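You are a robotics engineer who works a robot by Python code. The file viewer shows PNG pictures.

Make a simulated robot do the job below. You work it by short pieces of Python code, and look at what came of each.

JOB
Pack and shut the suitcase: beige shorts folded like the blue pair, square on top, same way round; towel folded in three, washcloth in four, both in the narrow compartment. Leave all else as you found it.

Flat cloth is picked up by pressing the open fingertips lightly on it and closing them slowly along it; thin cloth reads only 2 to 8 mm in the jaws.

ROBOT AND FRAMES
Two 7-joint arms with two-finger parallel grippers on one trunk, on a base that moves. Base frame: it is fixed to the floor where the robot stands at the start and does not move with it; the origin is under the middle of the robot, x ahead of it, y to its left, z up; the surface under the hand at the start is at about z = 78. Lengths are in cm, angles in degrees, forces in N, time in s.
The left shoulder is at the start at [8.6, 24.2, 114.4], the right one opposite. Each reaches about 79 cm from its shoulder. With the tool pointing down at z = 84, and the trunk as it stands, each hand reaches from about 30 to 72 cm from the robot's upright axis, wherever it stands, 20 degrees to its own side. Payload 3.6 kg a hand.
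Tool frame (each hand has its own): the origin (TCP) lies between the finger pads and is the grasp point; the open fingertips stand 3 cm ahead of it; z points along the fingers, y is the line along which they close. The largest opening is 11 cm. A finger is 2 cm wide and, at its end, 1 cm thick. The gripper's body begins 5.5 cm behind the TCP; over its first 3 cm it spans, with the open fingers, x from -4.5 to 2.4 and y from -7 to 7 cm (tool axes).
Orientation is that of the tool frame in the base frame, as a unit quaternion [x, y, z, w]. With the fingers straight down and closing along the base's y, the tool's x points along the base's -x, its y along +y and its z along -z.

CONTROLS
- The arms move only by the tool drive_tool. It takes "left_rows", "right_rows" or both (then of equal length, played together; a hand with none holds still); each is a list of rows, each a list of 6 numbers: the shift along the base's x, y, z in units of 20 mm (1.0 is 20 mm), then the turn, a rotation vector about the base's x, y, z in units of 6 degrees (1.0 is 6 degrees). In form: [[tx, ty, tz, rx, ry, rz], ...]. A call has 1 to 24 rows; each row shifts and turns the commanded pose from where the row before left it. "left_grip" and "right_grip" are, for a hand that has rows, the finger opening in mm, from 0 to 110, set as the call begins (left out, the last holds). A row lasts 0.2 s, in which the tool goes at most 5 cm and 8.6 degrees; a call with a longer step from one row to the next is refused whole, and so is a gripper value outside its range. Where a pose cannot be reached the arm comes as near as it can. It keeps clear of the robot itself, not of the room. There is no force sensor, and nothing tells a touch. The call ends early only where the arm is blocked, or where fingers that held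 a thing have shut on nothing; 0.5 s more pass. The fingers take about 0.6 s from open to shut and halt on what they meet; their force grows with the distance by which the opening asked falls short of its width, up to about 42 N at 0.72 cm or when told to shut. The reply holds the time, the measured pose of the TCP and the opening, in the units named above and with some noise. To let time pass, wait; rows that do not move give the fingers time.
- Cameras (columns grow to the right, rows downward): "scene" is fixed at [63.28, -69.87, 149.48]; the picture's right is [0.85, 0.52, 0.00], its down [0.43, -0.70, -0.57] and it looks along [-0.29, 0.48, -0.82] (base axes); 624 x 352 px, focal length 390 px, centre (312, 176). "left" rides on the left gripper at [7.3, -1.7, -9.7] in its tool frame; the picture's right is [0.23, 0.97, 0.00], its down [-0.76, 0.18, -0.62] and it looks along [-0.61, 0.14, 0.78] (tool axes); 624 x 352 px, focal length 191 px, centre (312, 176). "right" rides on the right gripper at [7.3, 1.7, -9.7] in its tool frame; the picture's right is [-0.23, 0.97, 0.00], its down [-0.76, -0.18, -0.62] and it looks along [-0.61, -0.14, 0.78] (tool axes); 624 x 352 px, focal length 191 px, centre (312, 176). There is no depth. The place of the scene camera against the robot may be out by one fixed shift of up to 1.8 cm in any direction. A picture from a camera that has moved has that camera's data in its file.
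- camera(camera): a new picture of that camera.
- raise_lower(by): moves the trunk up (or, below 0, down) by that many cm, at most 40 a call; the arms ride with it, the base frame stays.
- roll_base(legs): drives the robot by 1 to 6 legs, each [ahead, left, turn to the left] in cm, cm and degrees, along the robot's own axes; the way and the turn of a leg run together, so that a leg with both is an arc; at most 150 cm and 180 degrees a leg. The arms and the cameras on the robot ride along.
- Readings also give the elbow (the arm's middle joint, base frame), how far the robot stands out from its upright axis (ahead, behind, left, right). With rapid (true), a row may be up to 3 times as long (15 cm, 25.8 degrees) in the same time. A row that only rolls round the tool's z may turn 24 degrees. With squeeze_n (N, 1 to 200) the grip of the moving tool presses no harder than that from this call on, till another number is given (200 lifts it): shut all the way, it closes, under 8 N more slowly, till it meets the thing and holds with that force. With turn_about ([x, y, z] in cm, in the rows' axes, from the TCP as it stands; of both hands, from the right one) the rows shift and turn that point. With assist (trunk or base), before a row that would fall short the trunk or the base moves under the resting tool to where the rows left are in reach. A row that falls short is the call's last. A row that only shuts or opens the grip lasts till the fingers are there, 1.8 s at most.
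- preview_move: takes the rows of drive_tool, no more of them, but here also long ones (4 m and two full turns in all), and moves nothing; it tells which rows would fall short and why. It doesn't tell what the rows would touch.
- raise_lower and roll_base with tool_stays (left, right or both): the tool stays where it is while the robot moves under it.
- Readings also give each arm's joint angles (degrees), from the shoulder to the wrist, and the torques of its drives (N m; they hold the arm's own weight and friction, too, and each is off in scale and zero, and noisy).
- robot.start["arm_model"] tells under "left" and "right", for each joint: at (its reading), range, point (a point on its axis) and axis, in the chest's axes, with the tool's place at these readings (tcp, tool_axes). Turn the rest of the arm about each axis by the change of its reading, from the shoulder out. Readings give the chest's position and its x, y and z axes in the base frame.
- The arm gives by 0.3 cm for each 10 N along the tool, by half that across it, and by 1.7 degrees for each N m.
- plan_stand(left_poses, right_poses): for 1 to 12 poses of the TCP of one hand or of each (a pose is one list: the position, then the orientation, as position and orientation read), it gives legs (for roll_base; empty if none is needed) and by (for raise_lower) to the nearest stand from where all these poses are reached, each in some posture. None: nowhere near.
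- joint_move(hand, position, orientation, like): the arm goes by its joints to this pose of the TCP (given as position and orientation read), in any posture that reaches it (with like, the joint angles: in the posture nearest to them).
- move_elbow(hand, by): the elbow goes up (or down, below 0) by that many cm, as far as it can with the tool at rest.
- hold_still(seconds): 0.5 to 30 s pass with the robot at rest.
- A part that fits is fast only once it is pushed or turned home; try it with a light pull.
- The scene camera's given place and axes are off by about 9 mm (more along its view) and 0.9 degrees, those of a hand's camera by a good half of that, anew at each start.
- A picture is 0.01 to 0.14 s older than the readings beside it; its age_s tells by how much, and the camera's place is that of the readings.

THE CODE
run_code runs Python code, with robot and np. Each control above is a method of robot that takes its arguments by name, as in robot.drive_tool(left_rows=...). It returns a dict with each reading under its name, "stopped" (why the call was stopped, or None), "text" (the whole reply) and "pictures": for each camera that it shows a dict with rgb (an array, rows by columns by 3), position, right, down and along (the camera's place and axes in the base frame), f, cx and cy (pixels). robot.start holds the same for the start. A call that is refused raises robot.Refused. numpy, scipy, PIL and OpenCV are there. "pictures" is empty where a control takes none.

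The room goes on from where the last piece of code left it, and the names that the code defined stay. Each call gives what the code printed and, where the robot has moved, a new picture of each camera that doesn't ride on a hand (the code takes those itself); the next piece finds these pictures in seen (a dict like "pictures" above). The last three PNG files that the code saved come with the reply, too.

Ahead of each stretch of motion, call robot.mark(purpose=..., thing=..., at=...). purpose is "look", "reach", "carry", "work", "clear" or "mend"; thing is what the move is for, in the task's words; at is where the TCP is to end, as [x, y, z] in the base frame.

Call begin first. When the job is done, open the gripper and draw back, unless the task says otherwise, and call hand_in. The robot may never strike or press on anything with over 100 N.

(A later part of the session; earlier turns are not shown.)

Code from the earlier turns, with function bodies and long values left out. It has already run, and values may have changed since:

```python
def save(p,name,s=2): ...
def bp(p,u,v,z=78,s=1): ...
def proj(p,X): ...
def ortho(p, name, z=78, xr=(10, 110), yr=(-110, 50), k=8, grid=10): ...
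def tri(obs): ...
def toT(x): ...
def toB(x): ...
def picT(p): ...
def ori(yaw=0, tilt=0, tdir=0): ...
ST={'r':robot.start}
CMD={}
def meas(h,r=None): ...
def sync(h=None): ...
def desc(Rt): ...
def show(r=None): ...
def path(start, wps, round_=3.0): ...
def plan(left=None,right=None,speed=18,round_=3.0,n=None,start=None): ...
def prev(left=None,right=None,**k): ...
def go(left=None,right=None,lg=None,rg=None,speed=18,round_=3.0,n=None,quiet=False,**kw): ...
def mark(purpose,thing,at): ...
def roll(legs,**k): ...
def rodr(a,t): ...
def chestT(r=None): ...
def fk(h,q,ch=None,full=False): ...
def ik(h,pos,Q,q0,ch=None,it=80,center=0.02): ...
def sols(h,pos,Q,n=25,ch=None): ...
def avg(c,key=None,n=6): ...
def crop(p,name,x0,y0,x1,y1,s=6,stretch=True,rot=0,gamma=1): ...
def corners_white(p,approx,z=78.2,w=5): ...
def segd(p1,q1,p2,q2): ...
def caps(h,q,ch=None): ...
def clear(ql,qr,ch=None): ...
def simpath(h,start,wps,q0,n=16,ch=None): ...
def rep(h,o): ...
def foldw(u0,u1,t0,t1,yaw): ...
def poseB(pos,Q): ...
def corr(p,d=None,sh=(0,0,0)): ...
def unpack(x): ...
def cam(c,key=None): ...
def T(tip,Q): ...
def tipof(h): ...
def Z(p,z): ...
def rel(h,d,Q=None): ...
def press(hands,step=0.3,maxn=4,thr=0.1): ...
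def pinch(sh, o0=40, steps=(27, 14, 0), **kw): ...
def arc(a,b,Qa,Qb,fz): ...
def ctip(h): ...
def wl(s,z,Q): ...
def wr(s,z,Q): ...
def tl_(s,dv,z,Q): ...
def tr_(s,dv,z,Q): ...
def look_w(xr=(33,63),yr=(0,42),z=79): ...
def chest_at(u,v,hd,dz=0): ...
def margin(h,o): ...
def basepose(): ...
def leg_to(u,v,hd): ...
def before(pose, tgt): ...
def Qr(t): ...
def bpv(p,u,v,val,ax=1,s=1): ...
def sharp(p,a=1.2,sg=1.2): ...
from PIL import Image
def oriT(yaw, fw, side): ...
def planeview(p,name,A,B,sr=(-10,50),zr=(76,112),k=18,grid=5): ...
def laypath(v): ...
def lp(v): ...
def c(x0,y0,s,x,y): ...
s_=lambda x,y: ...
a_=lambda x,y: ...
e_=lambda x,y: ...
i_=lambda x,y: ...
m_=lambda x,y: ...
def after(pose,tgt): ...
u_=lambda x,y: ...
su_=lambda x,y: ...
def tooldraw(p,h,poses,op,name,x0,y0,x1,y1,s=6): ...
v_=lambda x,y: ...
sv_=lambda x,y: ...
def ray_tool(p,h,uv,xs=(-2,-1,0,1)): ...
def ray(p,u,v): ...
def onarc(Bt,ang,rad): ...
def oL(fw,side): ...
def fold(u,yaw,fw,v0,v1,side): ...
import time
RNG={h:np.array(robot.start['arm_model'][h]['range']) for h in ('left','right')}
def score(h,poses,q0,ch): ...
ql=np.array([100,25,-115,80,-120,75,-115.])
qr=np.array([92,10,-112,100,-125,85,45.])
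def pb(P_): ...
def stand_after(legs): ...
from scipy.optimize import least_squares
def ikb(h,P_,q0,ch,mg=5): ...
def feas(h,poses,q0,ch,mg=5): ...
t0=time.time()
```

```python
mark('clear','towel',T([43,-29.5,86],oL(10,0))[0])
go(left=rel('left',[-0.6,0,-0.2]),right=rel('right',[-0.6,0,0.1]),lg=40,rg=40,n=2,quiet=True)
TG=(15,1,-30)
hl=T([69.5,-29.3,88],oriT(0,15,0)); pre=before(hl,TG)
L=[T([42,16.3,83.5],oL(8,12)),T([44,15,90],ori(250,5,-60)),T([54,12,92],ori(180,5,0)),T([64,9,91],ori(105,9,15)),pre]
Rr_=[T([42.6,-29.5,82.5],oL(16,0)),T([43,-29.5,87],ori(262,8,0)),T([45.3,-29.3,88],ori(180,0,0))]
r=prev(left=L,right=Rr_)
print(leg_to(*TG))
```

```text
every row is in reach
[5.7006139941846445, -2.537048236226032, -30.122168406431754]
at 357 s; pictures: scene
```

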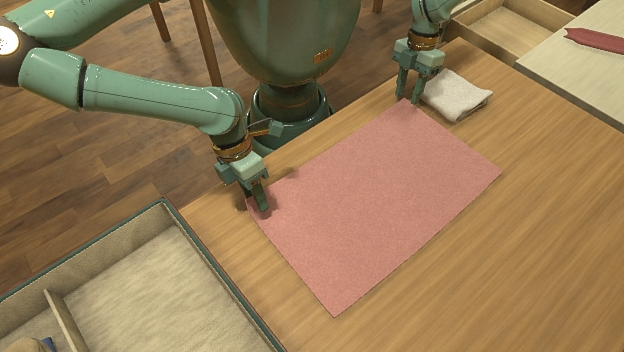

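```python
mark('reach','towel',T([69.5,-29.3,78.4],oriT(0,15,0))[0])
go(left=L,right=Rr_,lg=42,rg=42,speed=20,round_=3)
roll([leg_to(*TG)],tool_stays='right')
Sv=avg('scene','s_ak',3); save(Sv,'s.png')
a=avg('left','l_ak',3); b=avg('right','r_ak',3)
ortho(a,'o1.png',z=78.5,xr=(36,80),yr=(-42,-12),k=18,grid=2); ortho(b,'o2.png',z=78.5,xr=(36,80),yr=(-42,-12),k=18,grid=2)
Image.fromarray(np.hstack([np.array(Image.open('o1.png')),np.array(Image.open('o2.png'))])).save('m.png')
save(Sv,'s.png'); ortho(Sv,'o.png',z=78.5,xr=(32,85),yr=(-42,28),k=15,grid=5)
```

```text
dev right [ 0.3   0.16 -0.25] 0.3
t 365.4 stopped None base [10.2   4.88] 0.2 chest [ 15.97   4.61 116.74]
  left [71.92  5.72 90.76] yaw 30.3 tilt 15.0 dir 31 open 4.05 J [106.5, -6.8, -123.9, 52.0, -100.1, 79.1, -114.9] elb [ 48.52  22.71 118.61]
  right [ 45.6  -29.14  90.75] yaw -179.9 tilt 0.3 dir 73 open 4.28 J [86.9, 80.6, -91.0, 131.7, -130.2, 97.3, 22.3] elb [ 25.84 -49.86 114.6 ]
t 370.1 stopped None base [14.62  1.03] -30.0 chest [ 19.96  -2.31 116.64]
  left [ 68.83 -29.48  90.75] yaw 0.3 tilt 15.0 dir 1 open 4.05 J [106.8, -6.7, -123.9, 52.3, -100.2, 79.2, -114.7] elb [ 57.21  -2.96 118.61]
  right [ 45.49 -29.22  90.73] yaw 180.0 tilt 0.2 dir 55 open 4.28 J [91.8, 33.0, -93.8, 115.9, -131.7, 103.3, 21.3] elb [ 25.97 -50.56 112.41]
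at 370 s; pictures: scene, m.png, s.png, o.png
```

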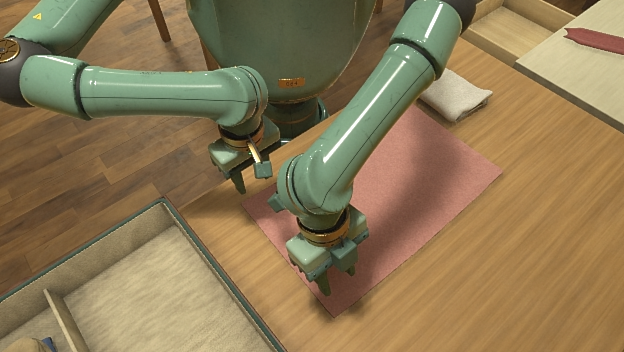

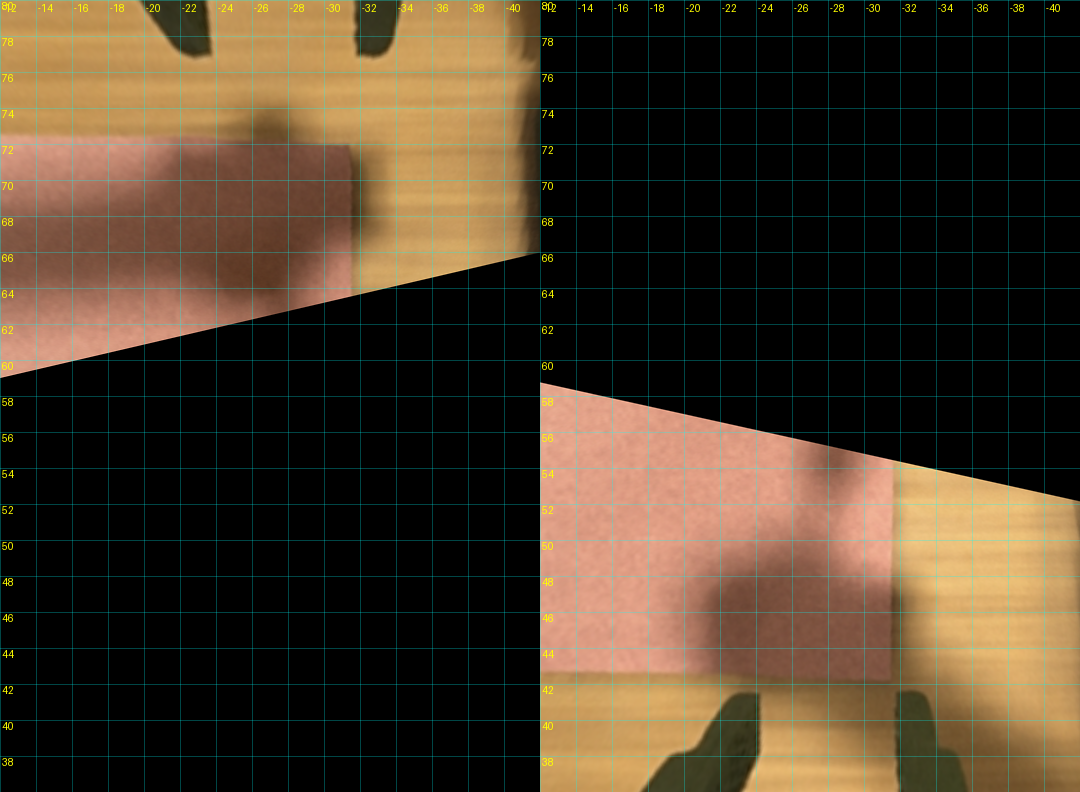

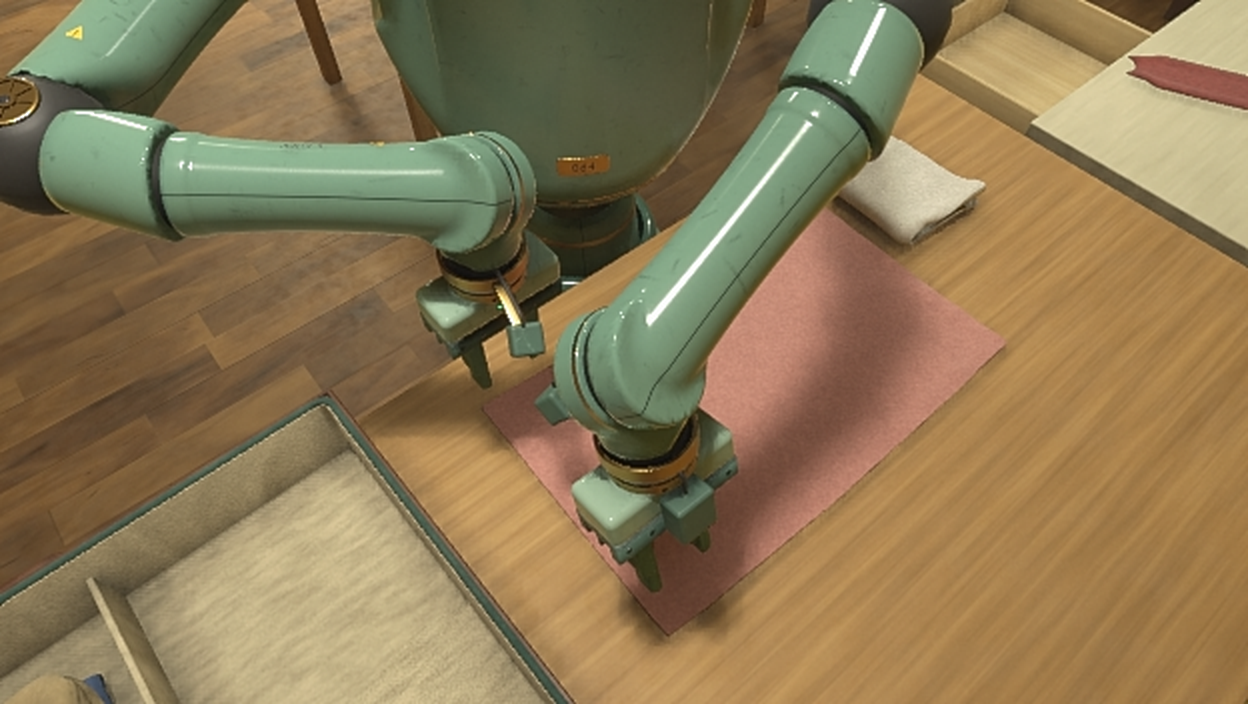

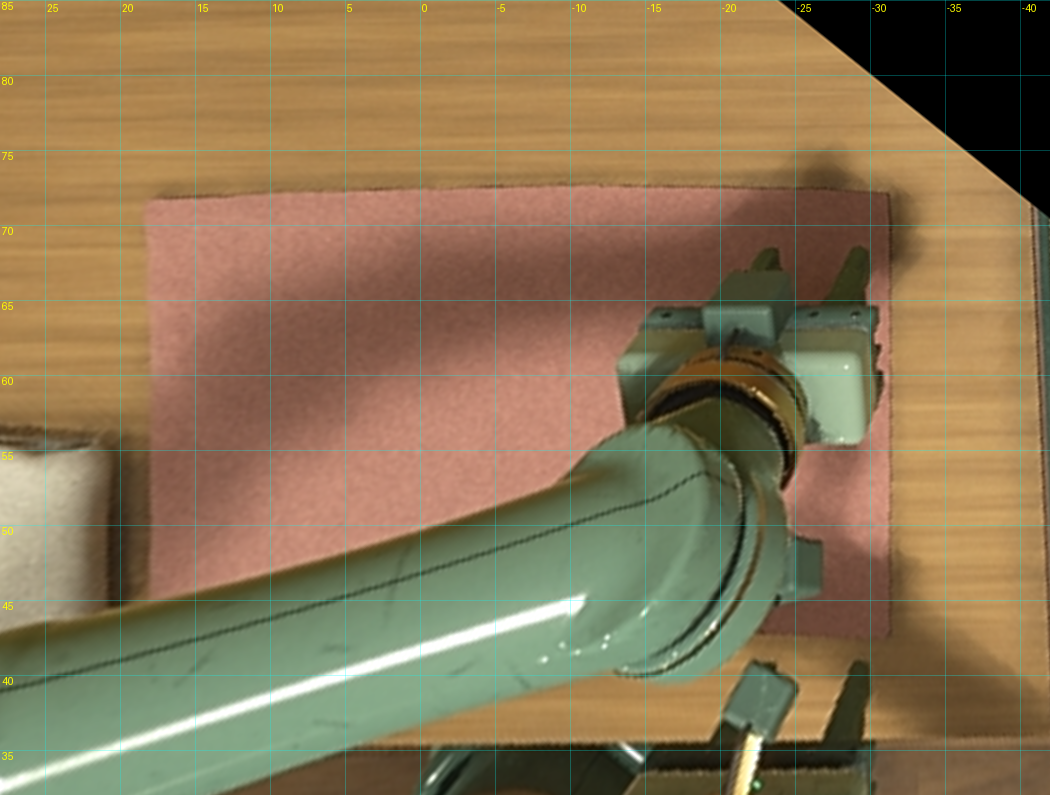

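```python
QLf=oriT(0,14,0); QRf=oriT(180,0,0)
L=[T([69.3,-29.6,78.8],QLf)]; Rr_=[T([45.2,-29.6,78.9],QRf)]
r=prev(left=L,right=Rr_)
go(left=L,right=Rr_,lg=46,rg=46,speed=14,quiet=True)
press(['left','right'],0.3,5,0.15)
a=cam('left'); b=cam('right')
im=np.hstack([a['rgb'][60:220,210:410],b['rgb'][60:220,210:410]]).astype(np.uint8)
Image.fromarray(im).resize((im.shape[1]*3,im.shape[0]*3),Image.LANCZOS).save('m.png')
```

```text
every row is in reach
left tip [ 69.36 -29.6   78.49] dz -0.01 [18.75, -0.53, 2.98, -2.63, -0.13, -0.15, -0.02]
right tip [ 45.18 -29.59  78.55] dz -0.05 [12.49, 0.15, 7.39, 2.29, -0.08, -0.01, 0.05]
left tip [ 69.32 -29.59  78.33] dz 0.13 [16.37, -1.36, 2.51, -2.51, 0.09, 0.08, -0.12]
right tip [ 45.19 -29.6   78.42] dz 0.12 [11.8, 0.67, 6.8, 1.68, -0.1, -0.19, -0.06]
left tip [ 69.31 -29.58  78.24] dz 0.34 [13.23, -1.02, 1.86, -1.47, 0.47, 0.01, 0.0]
right tip [ 45.19 -29.61  78.31] dz 0.31 [9.99, 0.5, 5.44, 0.99, -0.22, -0.38, -0.02]
at 373 s; pictures: scene, m.png
```

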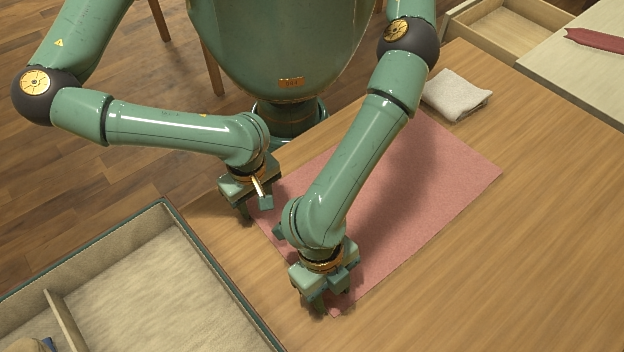

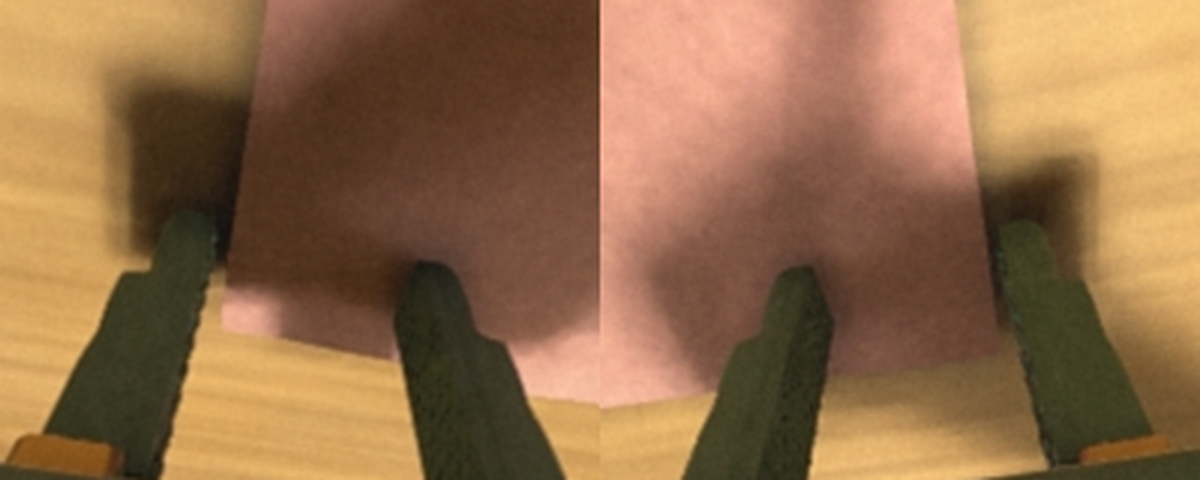

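```python
mark('work','towel',CMD['left'][0])
ims=[]
o=46
for o1 in (32,18,0):
    d=(o-max(o1,4))/20
    go(left=rel('left',[0,d,0]),right=rel('right',[0,d,0]),lg=o1,rg=o1,n=1,quiet=True); o=o1
    print(ST['r']['left_opening'],ST['r']['right_opening'],tipof('left'),tipof('right'))
    if o1 in (18,0):
        a=cam('left'); b=cam('right'); ims.append(np.hstack([a['rgb'][60:220,210:410],b['rgb'][60:220,210:410]]))
im=np.vstack(ims).astype(np.uint8)
Image.fromarray(im).resize((im.shape[1]*3,im.shape[0]*3),Image.LANCZOS).save('m.png')
```

```text
3.06 3.04 [ 69.31 -28.89  78.24] [ 45.29 -28.88  78.3 ]
1.82 1.77 [ 69.22 -28.22  78.24] [ 45.24 -28.09  78.33]
0.53 0.69 [ 69.22 -27.54  78.25] [ 45.27 -27.5   78.33]
at 376 s; pictures: scene, m.png
```

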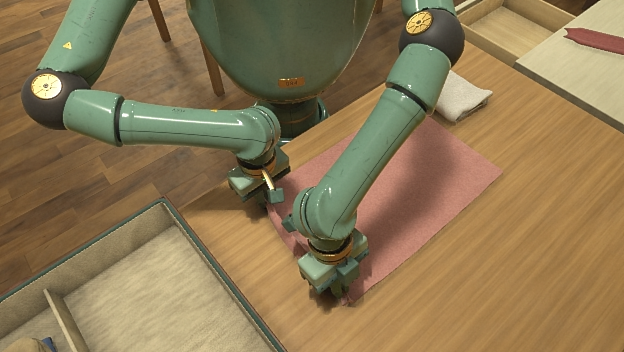

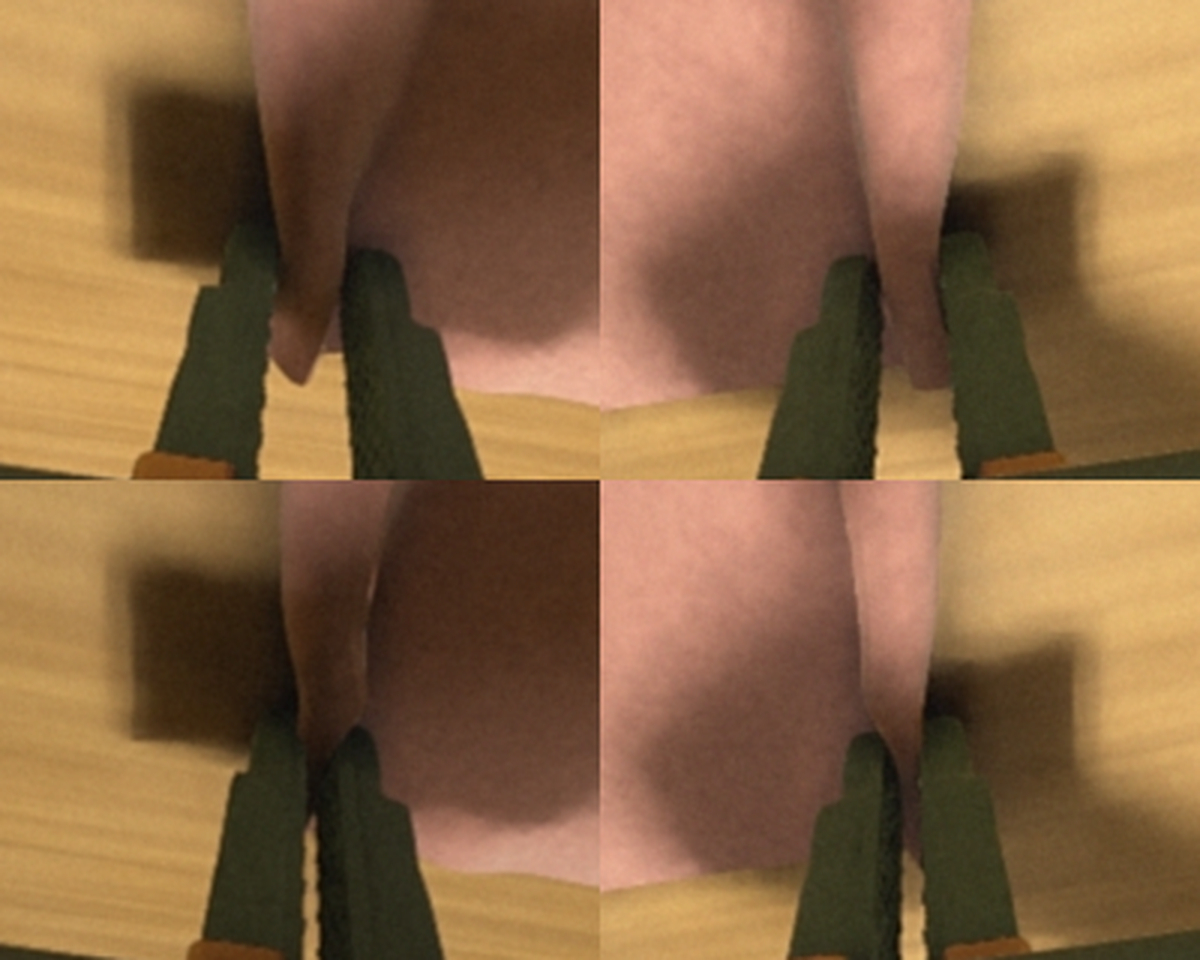

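```python
def arc(u,yaw,fw,pts): return [T([u,v,z],oriT(yaw,fw,s)) for v,z,s in pts]
L=arc(69.4,0,14,[(-24,83.8,0),(-16.5,87.6,8),(-10,85.3,16),(-5.6,81.3,22)])
Rr_=arc(45.1,180,0,[(-24,83.9,0),(-16.5,87.7,6),(-10,85.4,12),(-5.6,81.4,14)])
r=prev(left=L,right=Rr_)
if 'every row' in r['text']:
    mark('work','towel',L[-1][0])
    go(left=L,right=Rr_,speed=11,round_=4)
    Sv=avg('scene','s_al',3)
    a=avg('left','l_al',2); b=avg('right','r_al',2)
    ortho(a,'o1.png',z=79.2,xr=(36,80),yr=(-25,8),k=18,grid=2); ortho(b,'o2.png',z=79.2,xr=(36,80),yr=(-25,8),k=18,grid=2)
    Image.fromarray(np.hstack([np.array(Image.open('o1.png')),np.array(Image.open('o2.png'))])).save('m.png')
    crop(sharp(Sv),'s.png',260,80,520,300,4); ortho(Sv,'o.png',z=78.8,xr=(32,85),yr=(-30,28),k=18,grid=2)
```

```text
every row is in reach
t 379.7 stopped None base [14.62  1.04] -29.9 chest [ 19.93  -2.28 116.65]
  left [68.68 -4.49 84.  ] yaw 2.7 tilt 25.8 dir -56 open 0.48 J [104.2, 52.0, -126.2, 115.0, -139.2, 48.3, -78.7] elb [ 63.61  27.14 116.3 ]
  right [45.1  -4.87 84.34] yaw -179.9 tilt 14.0 dir -90 open 0.62 J [85.8, -16.9, -105.8, 94.7, -143.5, 114.6, 46.8] elb [ 39.6 -28.1 108.7]
at 380 s; pictures: scene, m.png, s.png, o.png
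```

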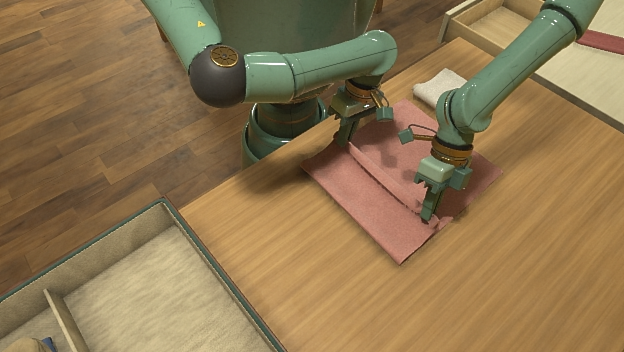

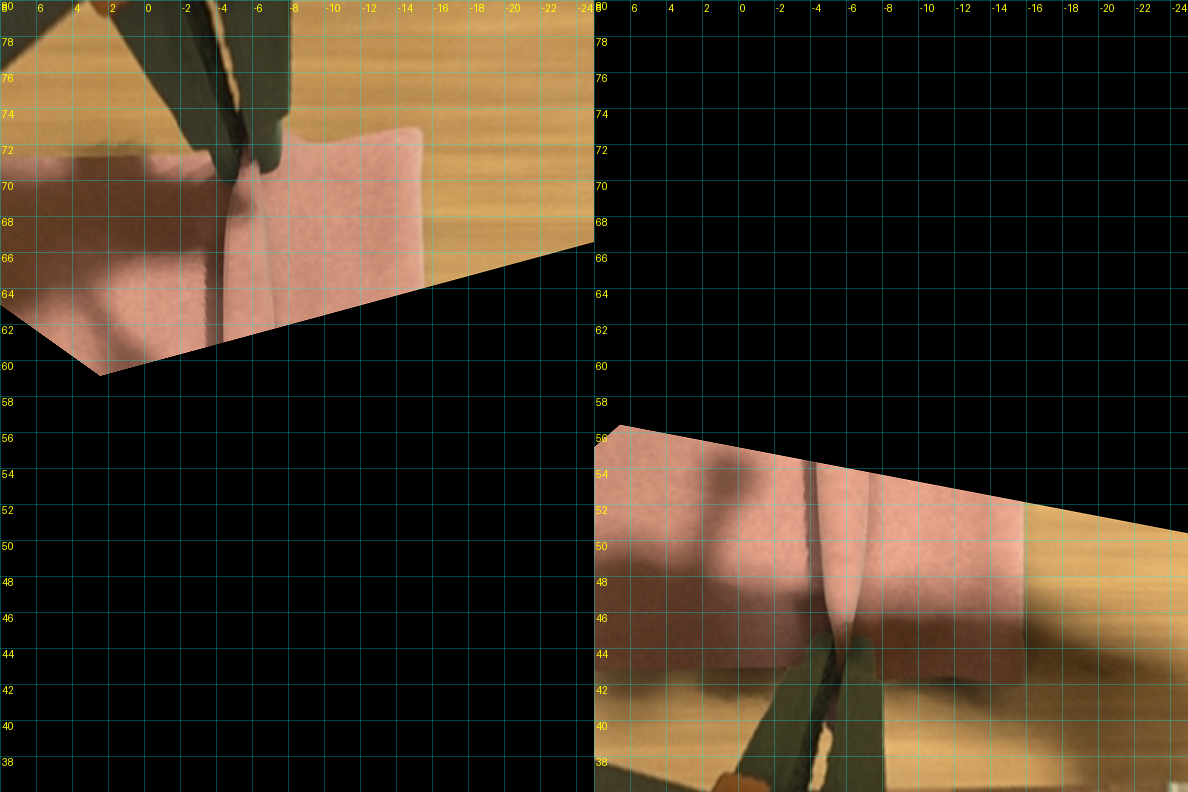

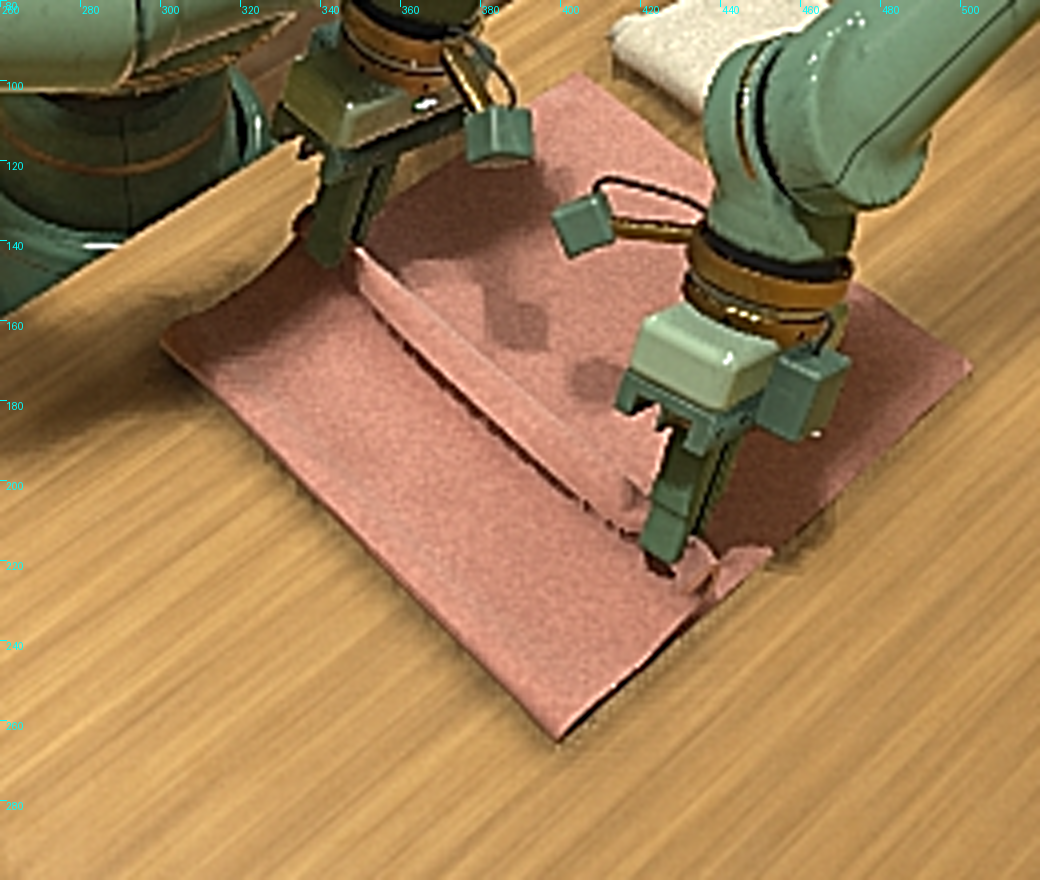

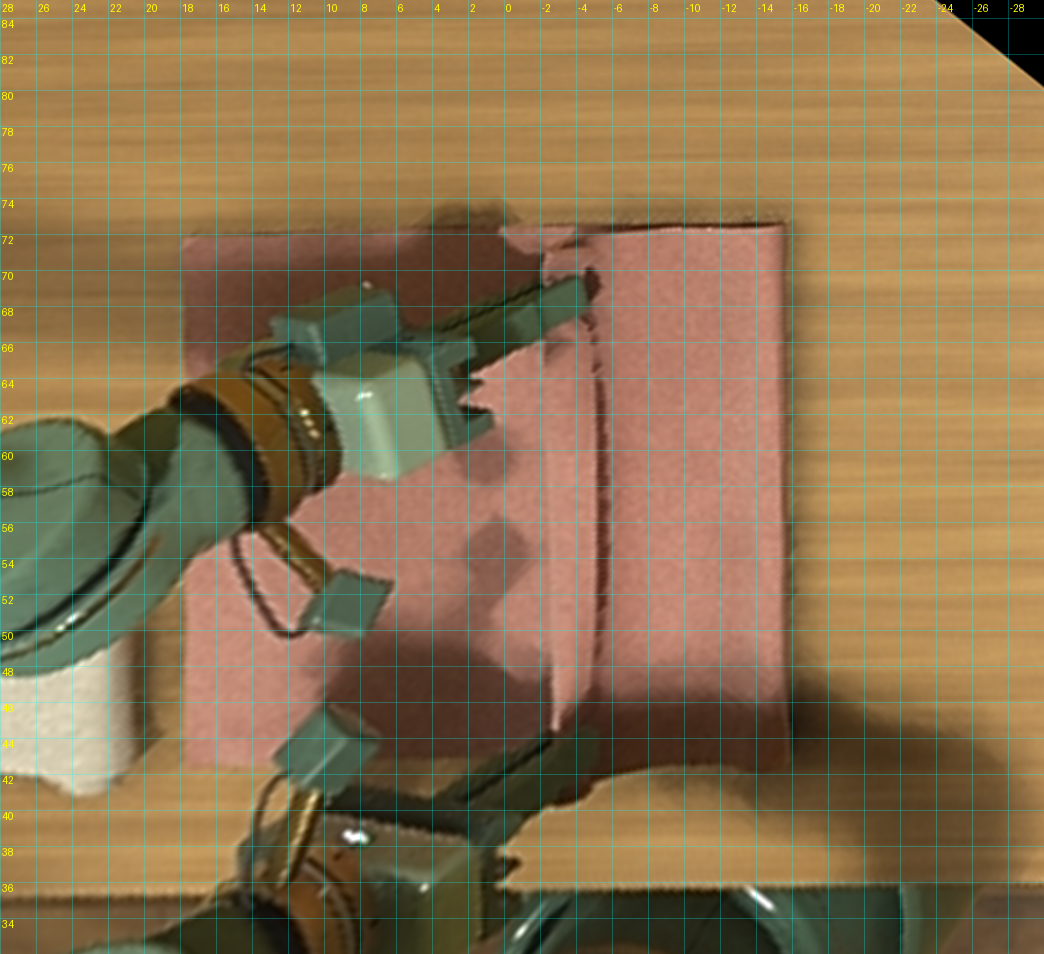

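```python
go(left=[T([69.4,-4.8,79.8],oriT(0,14,18))],right=[T([45.1,-4.8,79.9],oriT(180,0,12))],n=2,quiet=True)
mark('clear','towel',T([69.4,2,86],QLf)[0])
L=[T([69.4,-2.3,79.9],oriT(0,14,2))]; Rr_=[T([45.1,-2.3,80.0],oriT(180,0,2))]
r=prev(left=L,right=Rr_)
go(left=L,right=Rr_,lg=46,rg=46,n=2)
Sv=avg('scene','s_am',3); crop(sharp(Sv),'s.png',260,80,520,300,4)
a=cam('left'); b=cam('right')
im=np.hstack([a['rgb'][20:220,210:410],b['rgb'][20:220,210:410]]).astype(np.uint8)
Image.fromarray(im).resize((im.shape[1]*3,im.shape[0]*3),Image.LANCZOS).save('m.png')
```

```text
every row is in reach
t 381.9 stopped None base [14.62  1.04] -29.9 chest [ 19.93  -2.27 116.67]
  left [68.75 -2.28 82.85] yaw 0.4 tilt 14.1 dir -7 open 4.6 J [107.3, 42.4, -129.7, 110.5, -132.4, 67.1, -90.3] elb [ 64.64  22.1  117.9 ]
  right [45.16 -2.16 82.98] yaw 180.0 tilt 2.0 dir -97 open 4.6 J [78.8, -13.2, -101.8, 95.6, -144.6, 106.1, 48.1] elb [ 38.27 -29.39 105.3 ]
at 382 s; pictures: scene, s.png, m.png
```

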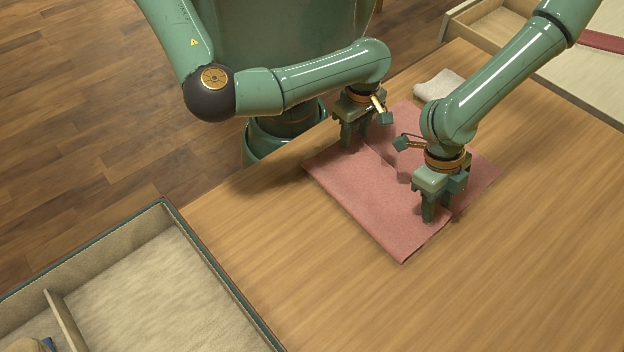

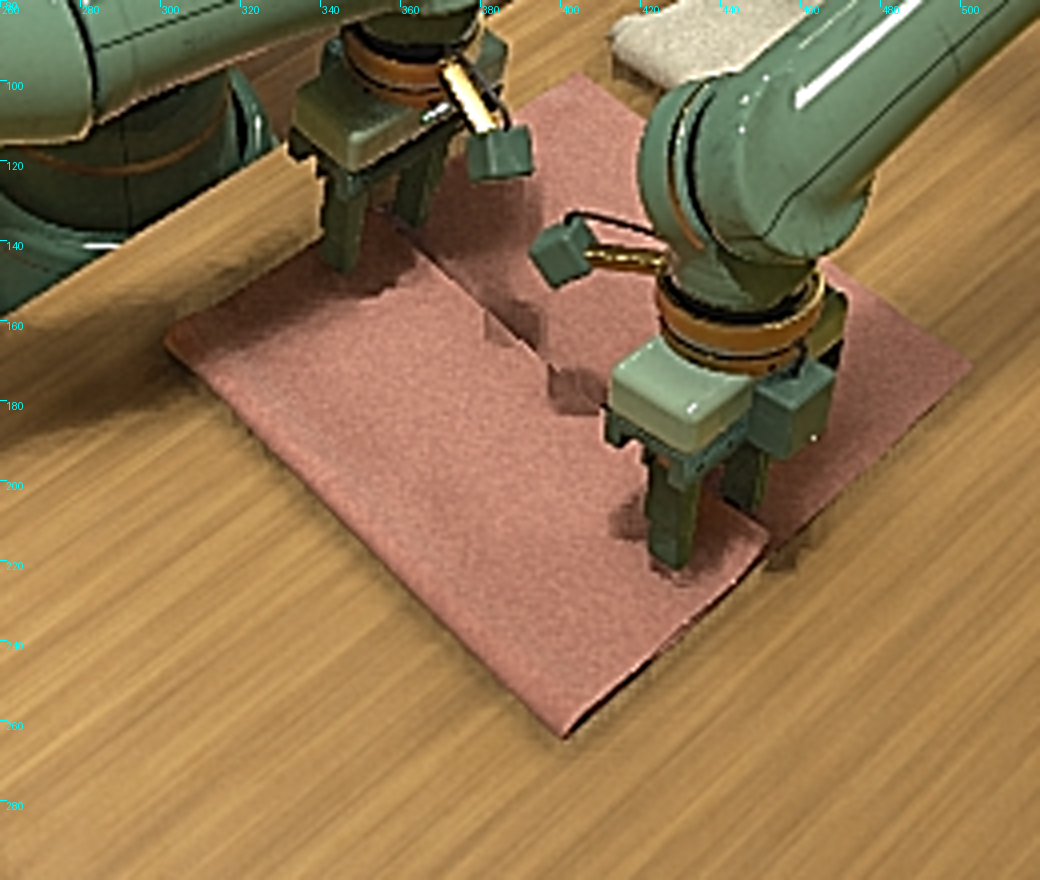

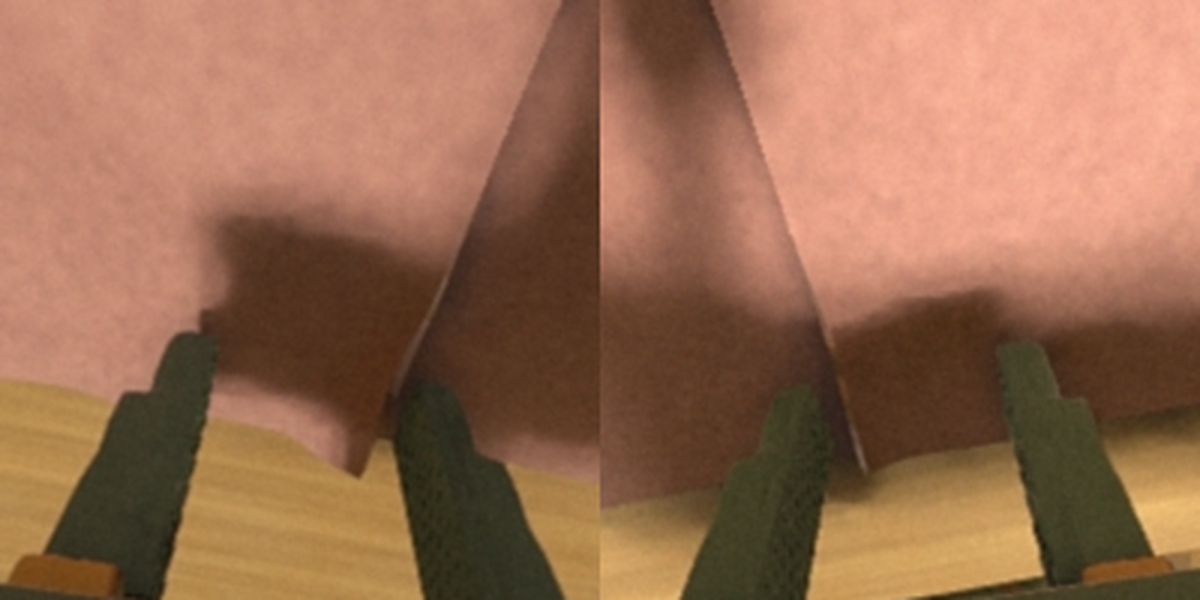

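```python
L=[T([69.4,-1.8,82],QLf),T([69.2,0.3,85.5],QLf)]; Rr_=[T([45.1,-1.8,82],QRf),T([45.0,0.3,85.5],QRf)]
r=prev(left=L,right=Rr_)
mark('reach','towel',T([69.3,16,78.4],QLf)[0])
go(left=L,right=Rr_,speed=14,quiet=True)
roll([leg_to(15.2,16.3,-30)])
Sv=avg('scene','s_an',3)
a=avg('left','l_an',3); b=avg('right','r_an',3)
ortho(a,'o1.png',z=78.5,xr=(36,80),yr=(-6,26),k=18,grid=2); ortho(b,'o2.png',z=78.5,xr=(36,80),yr=(-6,26),k=18,grid=2)
Image.fromarray(np.hstack([np.array(Image.open('o1.png')),np.array(Image.open('o2.png'))])).save('m.png')
crop(sharp(Sv),'s.png',280,60,540,280,4); ortho(Sv,'o.png',z=78.8,xr=(32,85),yr=(-30,28),k=18,grid=2)
```

```text
every row is in reach
t 385.2 stopped None base [15.3 16.1] -30.1 chest [ 20.46  12.95 116.7 ]
  left [69.01 15.44 88.4 ] yaw 0.1 tilt 14.1 dir -0 open 4.6 J [114.3, 49.2, -127.4, 117.7, -130.6, 76.5, -98.3] elb [ 64.15  41.   120.4 ]
  right [45.55 15.58 88.5 ] yaw 179.8 tilt 0.3 dir -107 open 4.6 J [82.6, -16.5, -95.7, 97.2, -142.5, 111.6, 48.1] elb [ 39.85 -12.74 107.7 ]
at 385 s; pictures: scene, m.png, s.png, o.png
```

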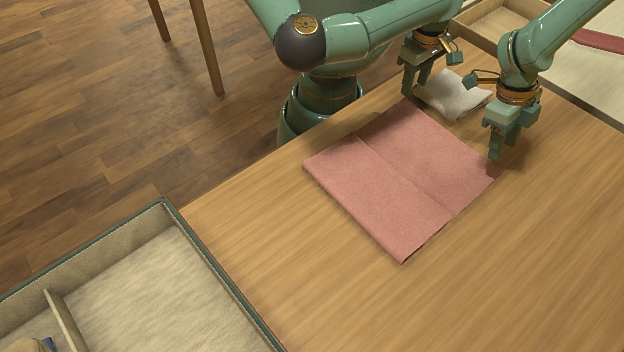

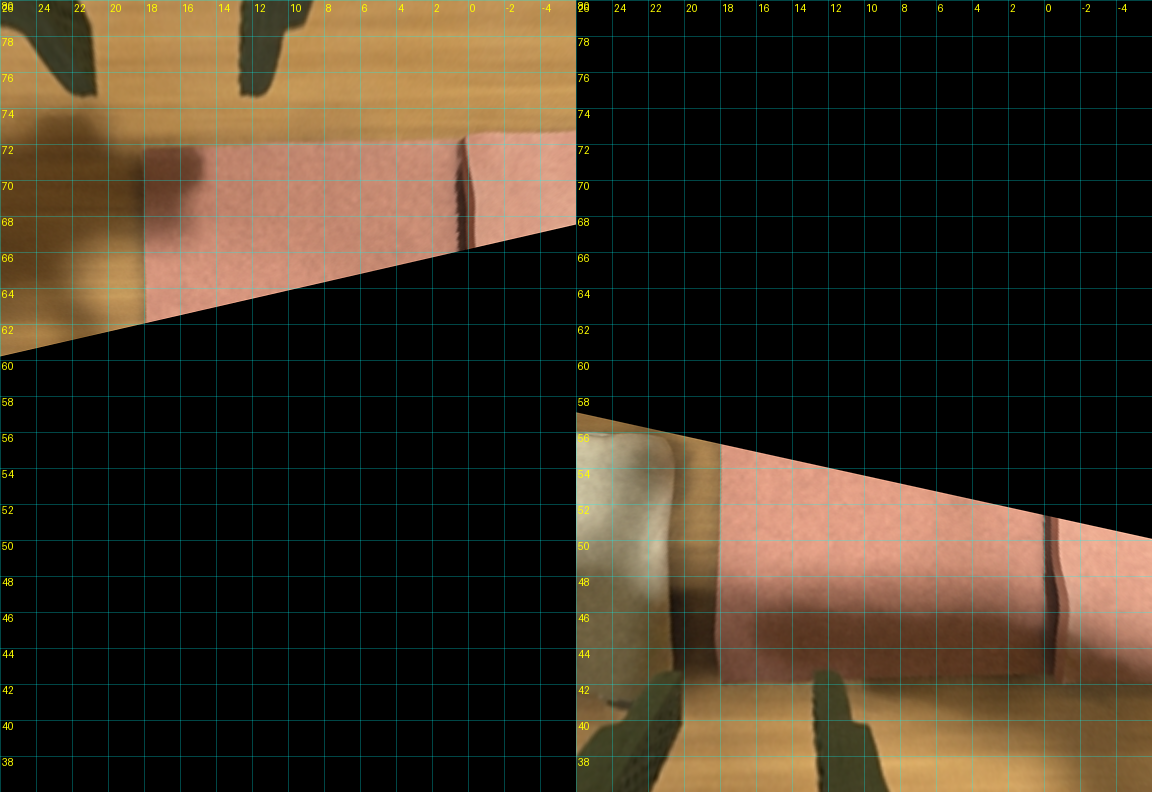

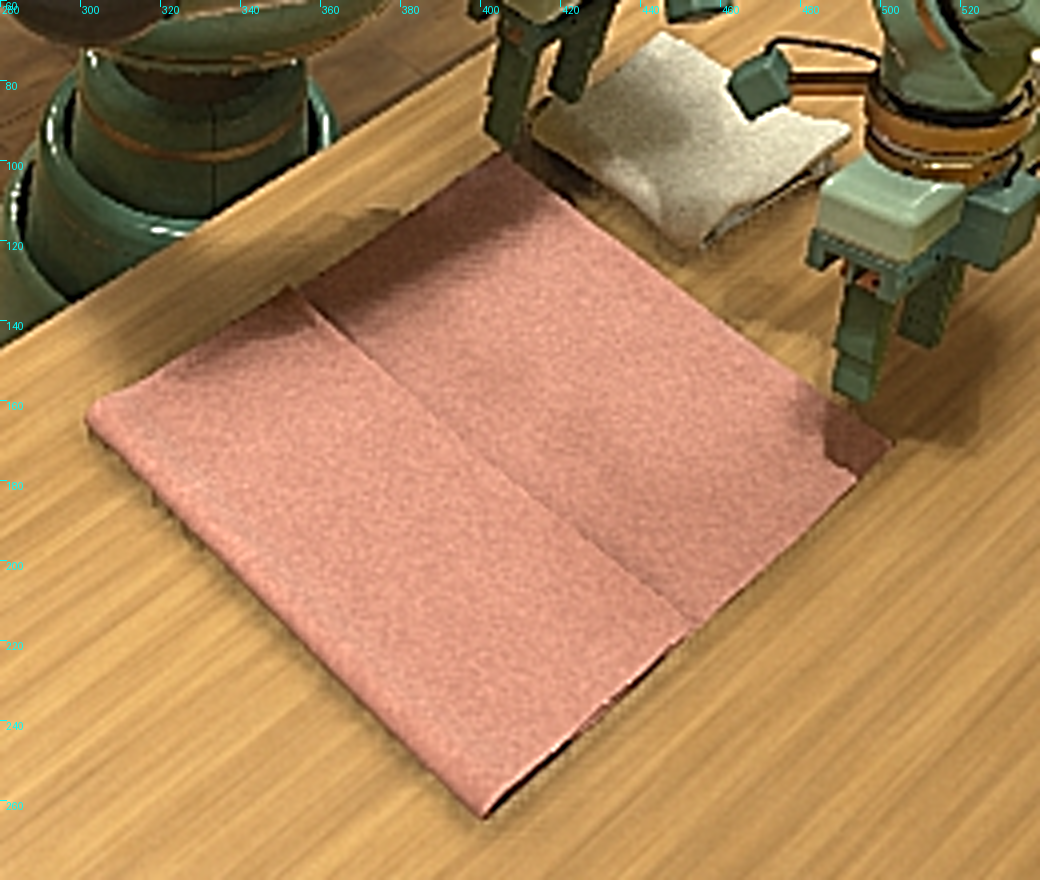

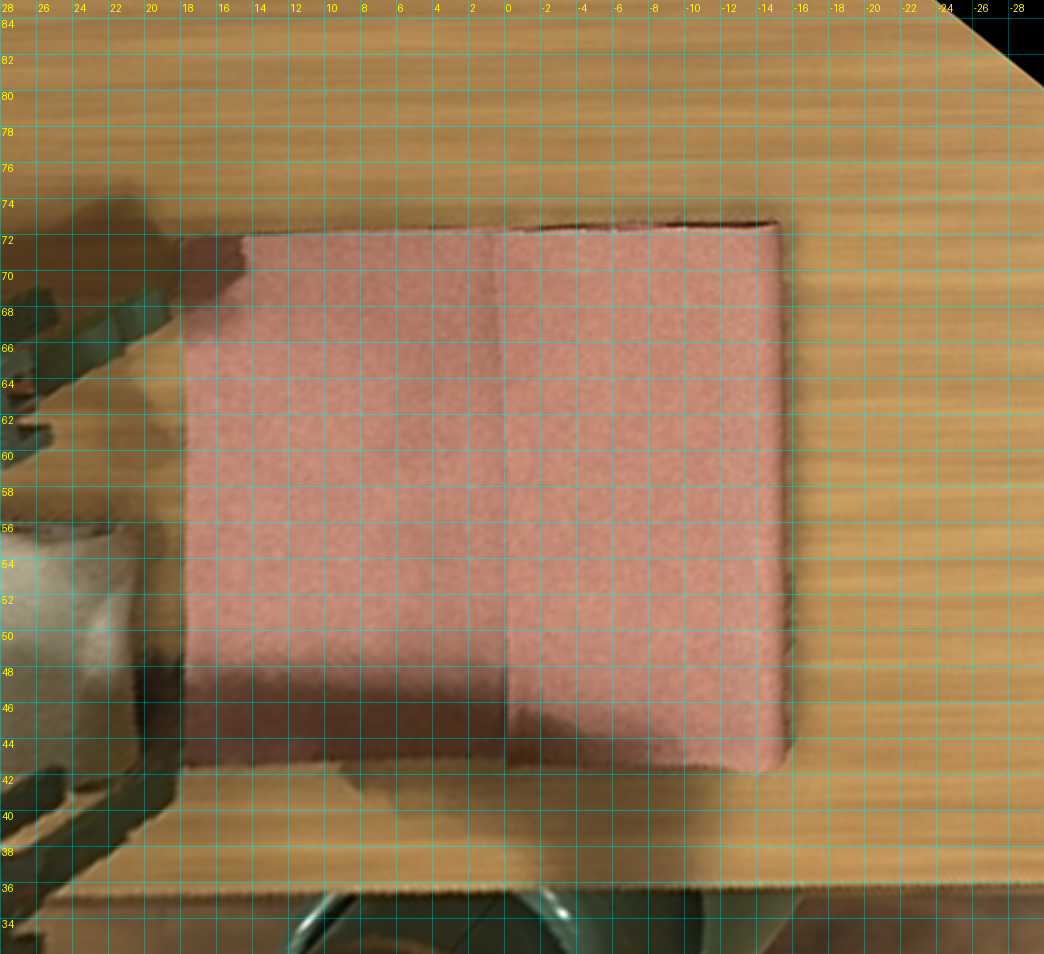

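```python
L=[T([69.0,16.2,78.5],QLf)]; Rr_=[T([45.2,16.2,78.6],QRf)]
r=prev(left=L,right=Rr_)
if 'every row' in r['text']:
    go(left=L,right=Rr_,lg=46,rg=46,speed=12,quiet=True)
    press(['left','right'],0.3,4,0.17)
    a=cam('left'); b=cam('right')
    im=np.hstack([a['rgb'][60:220,210:410],b['rgb'][60:220,210:410]]).astype(np.uint8)
    Image.fromarray(im).resize((im.shape[1]*3,im.shape[0]*3),Image.LANCZOS).save('m.png')
```

```text
every row is in reach
left tip [68.98 16.19 78.31] dz 0.11 [12.19, -0.09, 4.43, 0.57, 0.07, -0.1, -0.11]
right tip [45.19 16.17 78.45] dz 0.15 [9.38, -4.51, 6.02, 1.91, 0.06, 0.03, -0.06]
left tip [68.97 16.18 78.26] dz 0.36 [9.61, -0.33, 3.44, 0.8, -0.01, -0.34, -0.04]
right tip [45.19 16.21 78.37] dz 0.37 [7.66, -3.69, 4.15, 1.35, 0.12, -0.22, 0.02]
at 387 s; pictures: scene, m.png
```

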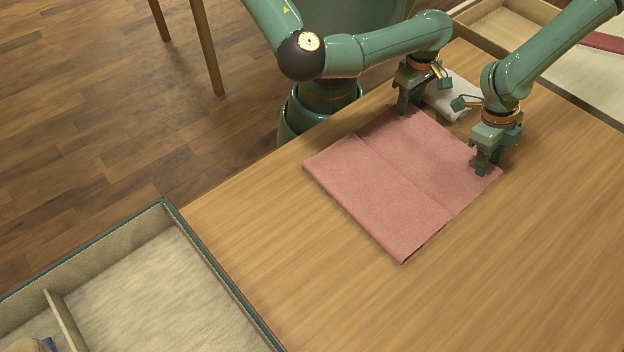

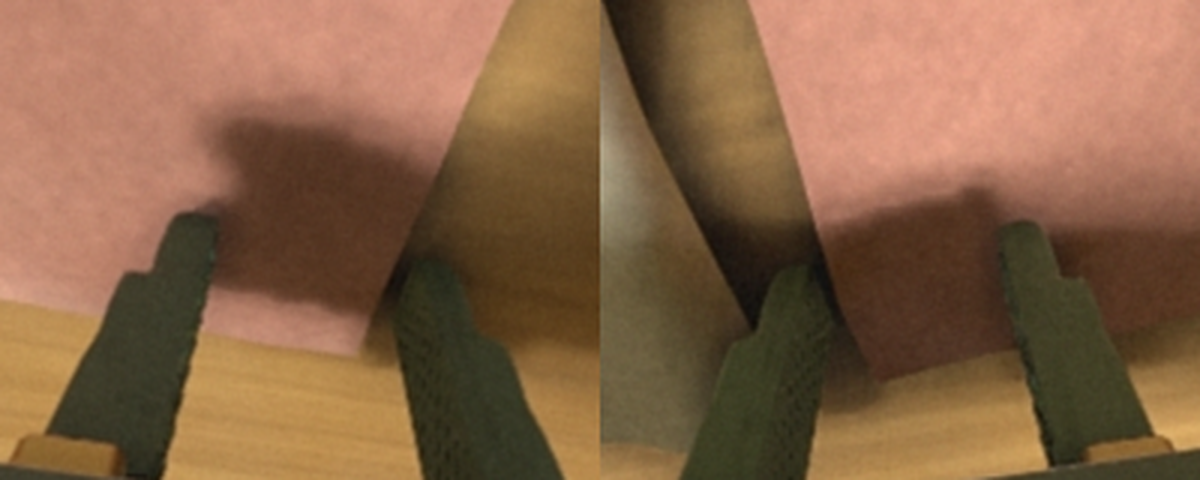

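```python
mark('work','towel',T([69.1,-10.5,80.5],QLf)[0])
o=46
for o1 in (32,18,0):
    d=-(o-max(o1,4))/20
    go(left=rel('left',[0,d,0]),right=rel('right',[0,d,0]),lg=o1,rg=o1,n=1,quiet=True); o=o1
print(ST['r']['left_opening'],ST['r']['right_opening'],tipof('left'),tipof('right'))
L=arc(69.2,0,15,[(10.5,84.2,0),(2.5,88.5,-6),(-4.5,86.2,-11),(-9.3,82,-14)])
Rr_=arc(45.1,180,0,[(10.5,84.3,0),(2.5,88.6,-7),(-4.5,86.3,-14),(-9.3,82.1,-18)])
r=prev(left=L,right=Rr_)
if 'every row' in r['text'] and min(ST['r']['left_opening'],ST['r']['right_opening'])>0.4:
    go(left=L,right=Rr_,speed=11,round_=4)
    Sv=avg('scene','s_ao',3)
    a=avg('left','l_ao',2); b=avg('right','r_ao',2)
    ortho(a,'o1.png',z=79.5,xr=(36,80),yr=(-22,10),k=18,grid=2); ortho(b,'o2.png',z=79.5,xr=(36,80),yr=(-22,10),k=18,grid=2)
    Image.fromarray(np.hstack([np.array(Image.open('o1.png')),np.array(Image.open('o2.png'))])).save('m.png')
    crop(sharp(Sv),'s.png',260,80,520,300,4); ortho(Sv,'o.png',z=79.5,xr=(32,85),yr=(-30,28),k=18,grid=2)
```

```text
dev right [-0.06 -0.    0.41] 0.2
  dev right [-0.09  0.19  0.39] 0.4
0.85 0.87 [68.96 14.19 78.26] [45.13 14.3  78.39]
every row is in reach
t 393.4 stopped None base [15.3 16.1] -30.1 chest [ 20.42  12.92 116.79]
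  left [ 68.37 -10.01  84.84] yaw -1.7 tilt 20.5 dir 41 open 0.46 J [97.5, -8.5, -123.0, 47.8, -113.0, 92.2, -121.4] elb [ 56.99  11.59 113.9 ]
  right [ 45.05 -10.28  84.96] yaw -179.9 tilt 17.8 dir 90 open 0.87 J [74.2, 35.9, -85.7, 112.8, -126.8, 89.6, 18.0] elb [ 23.17 -35.02 105.21]
at 393 s; pictures: scene, m.png, s.png, o.png
```

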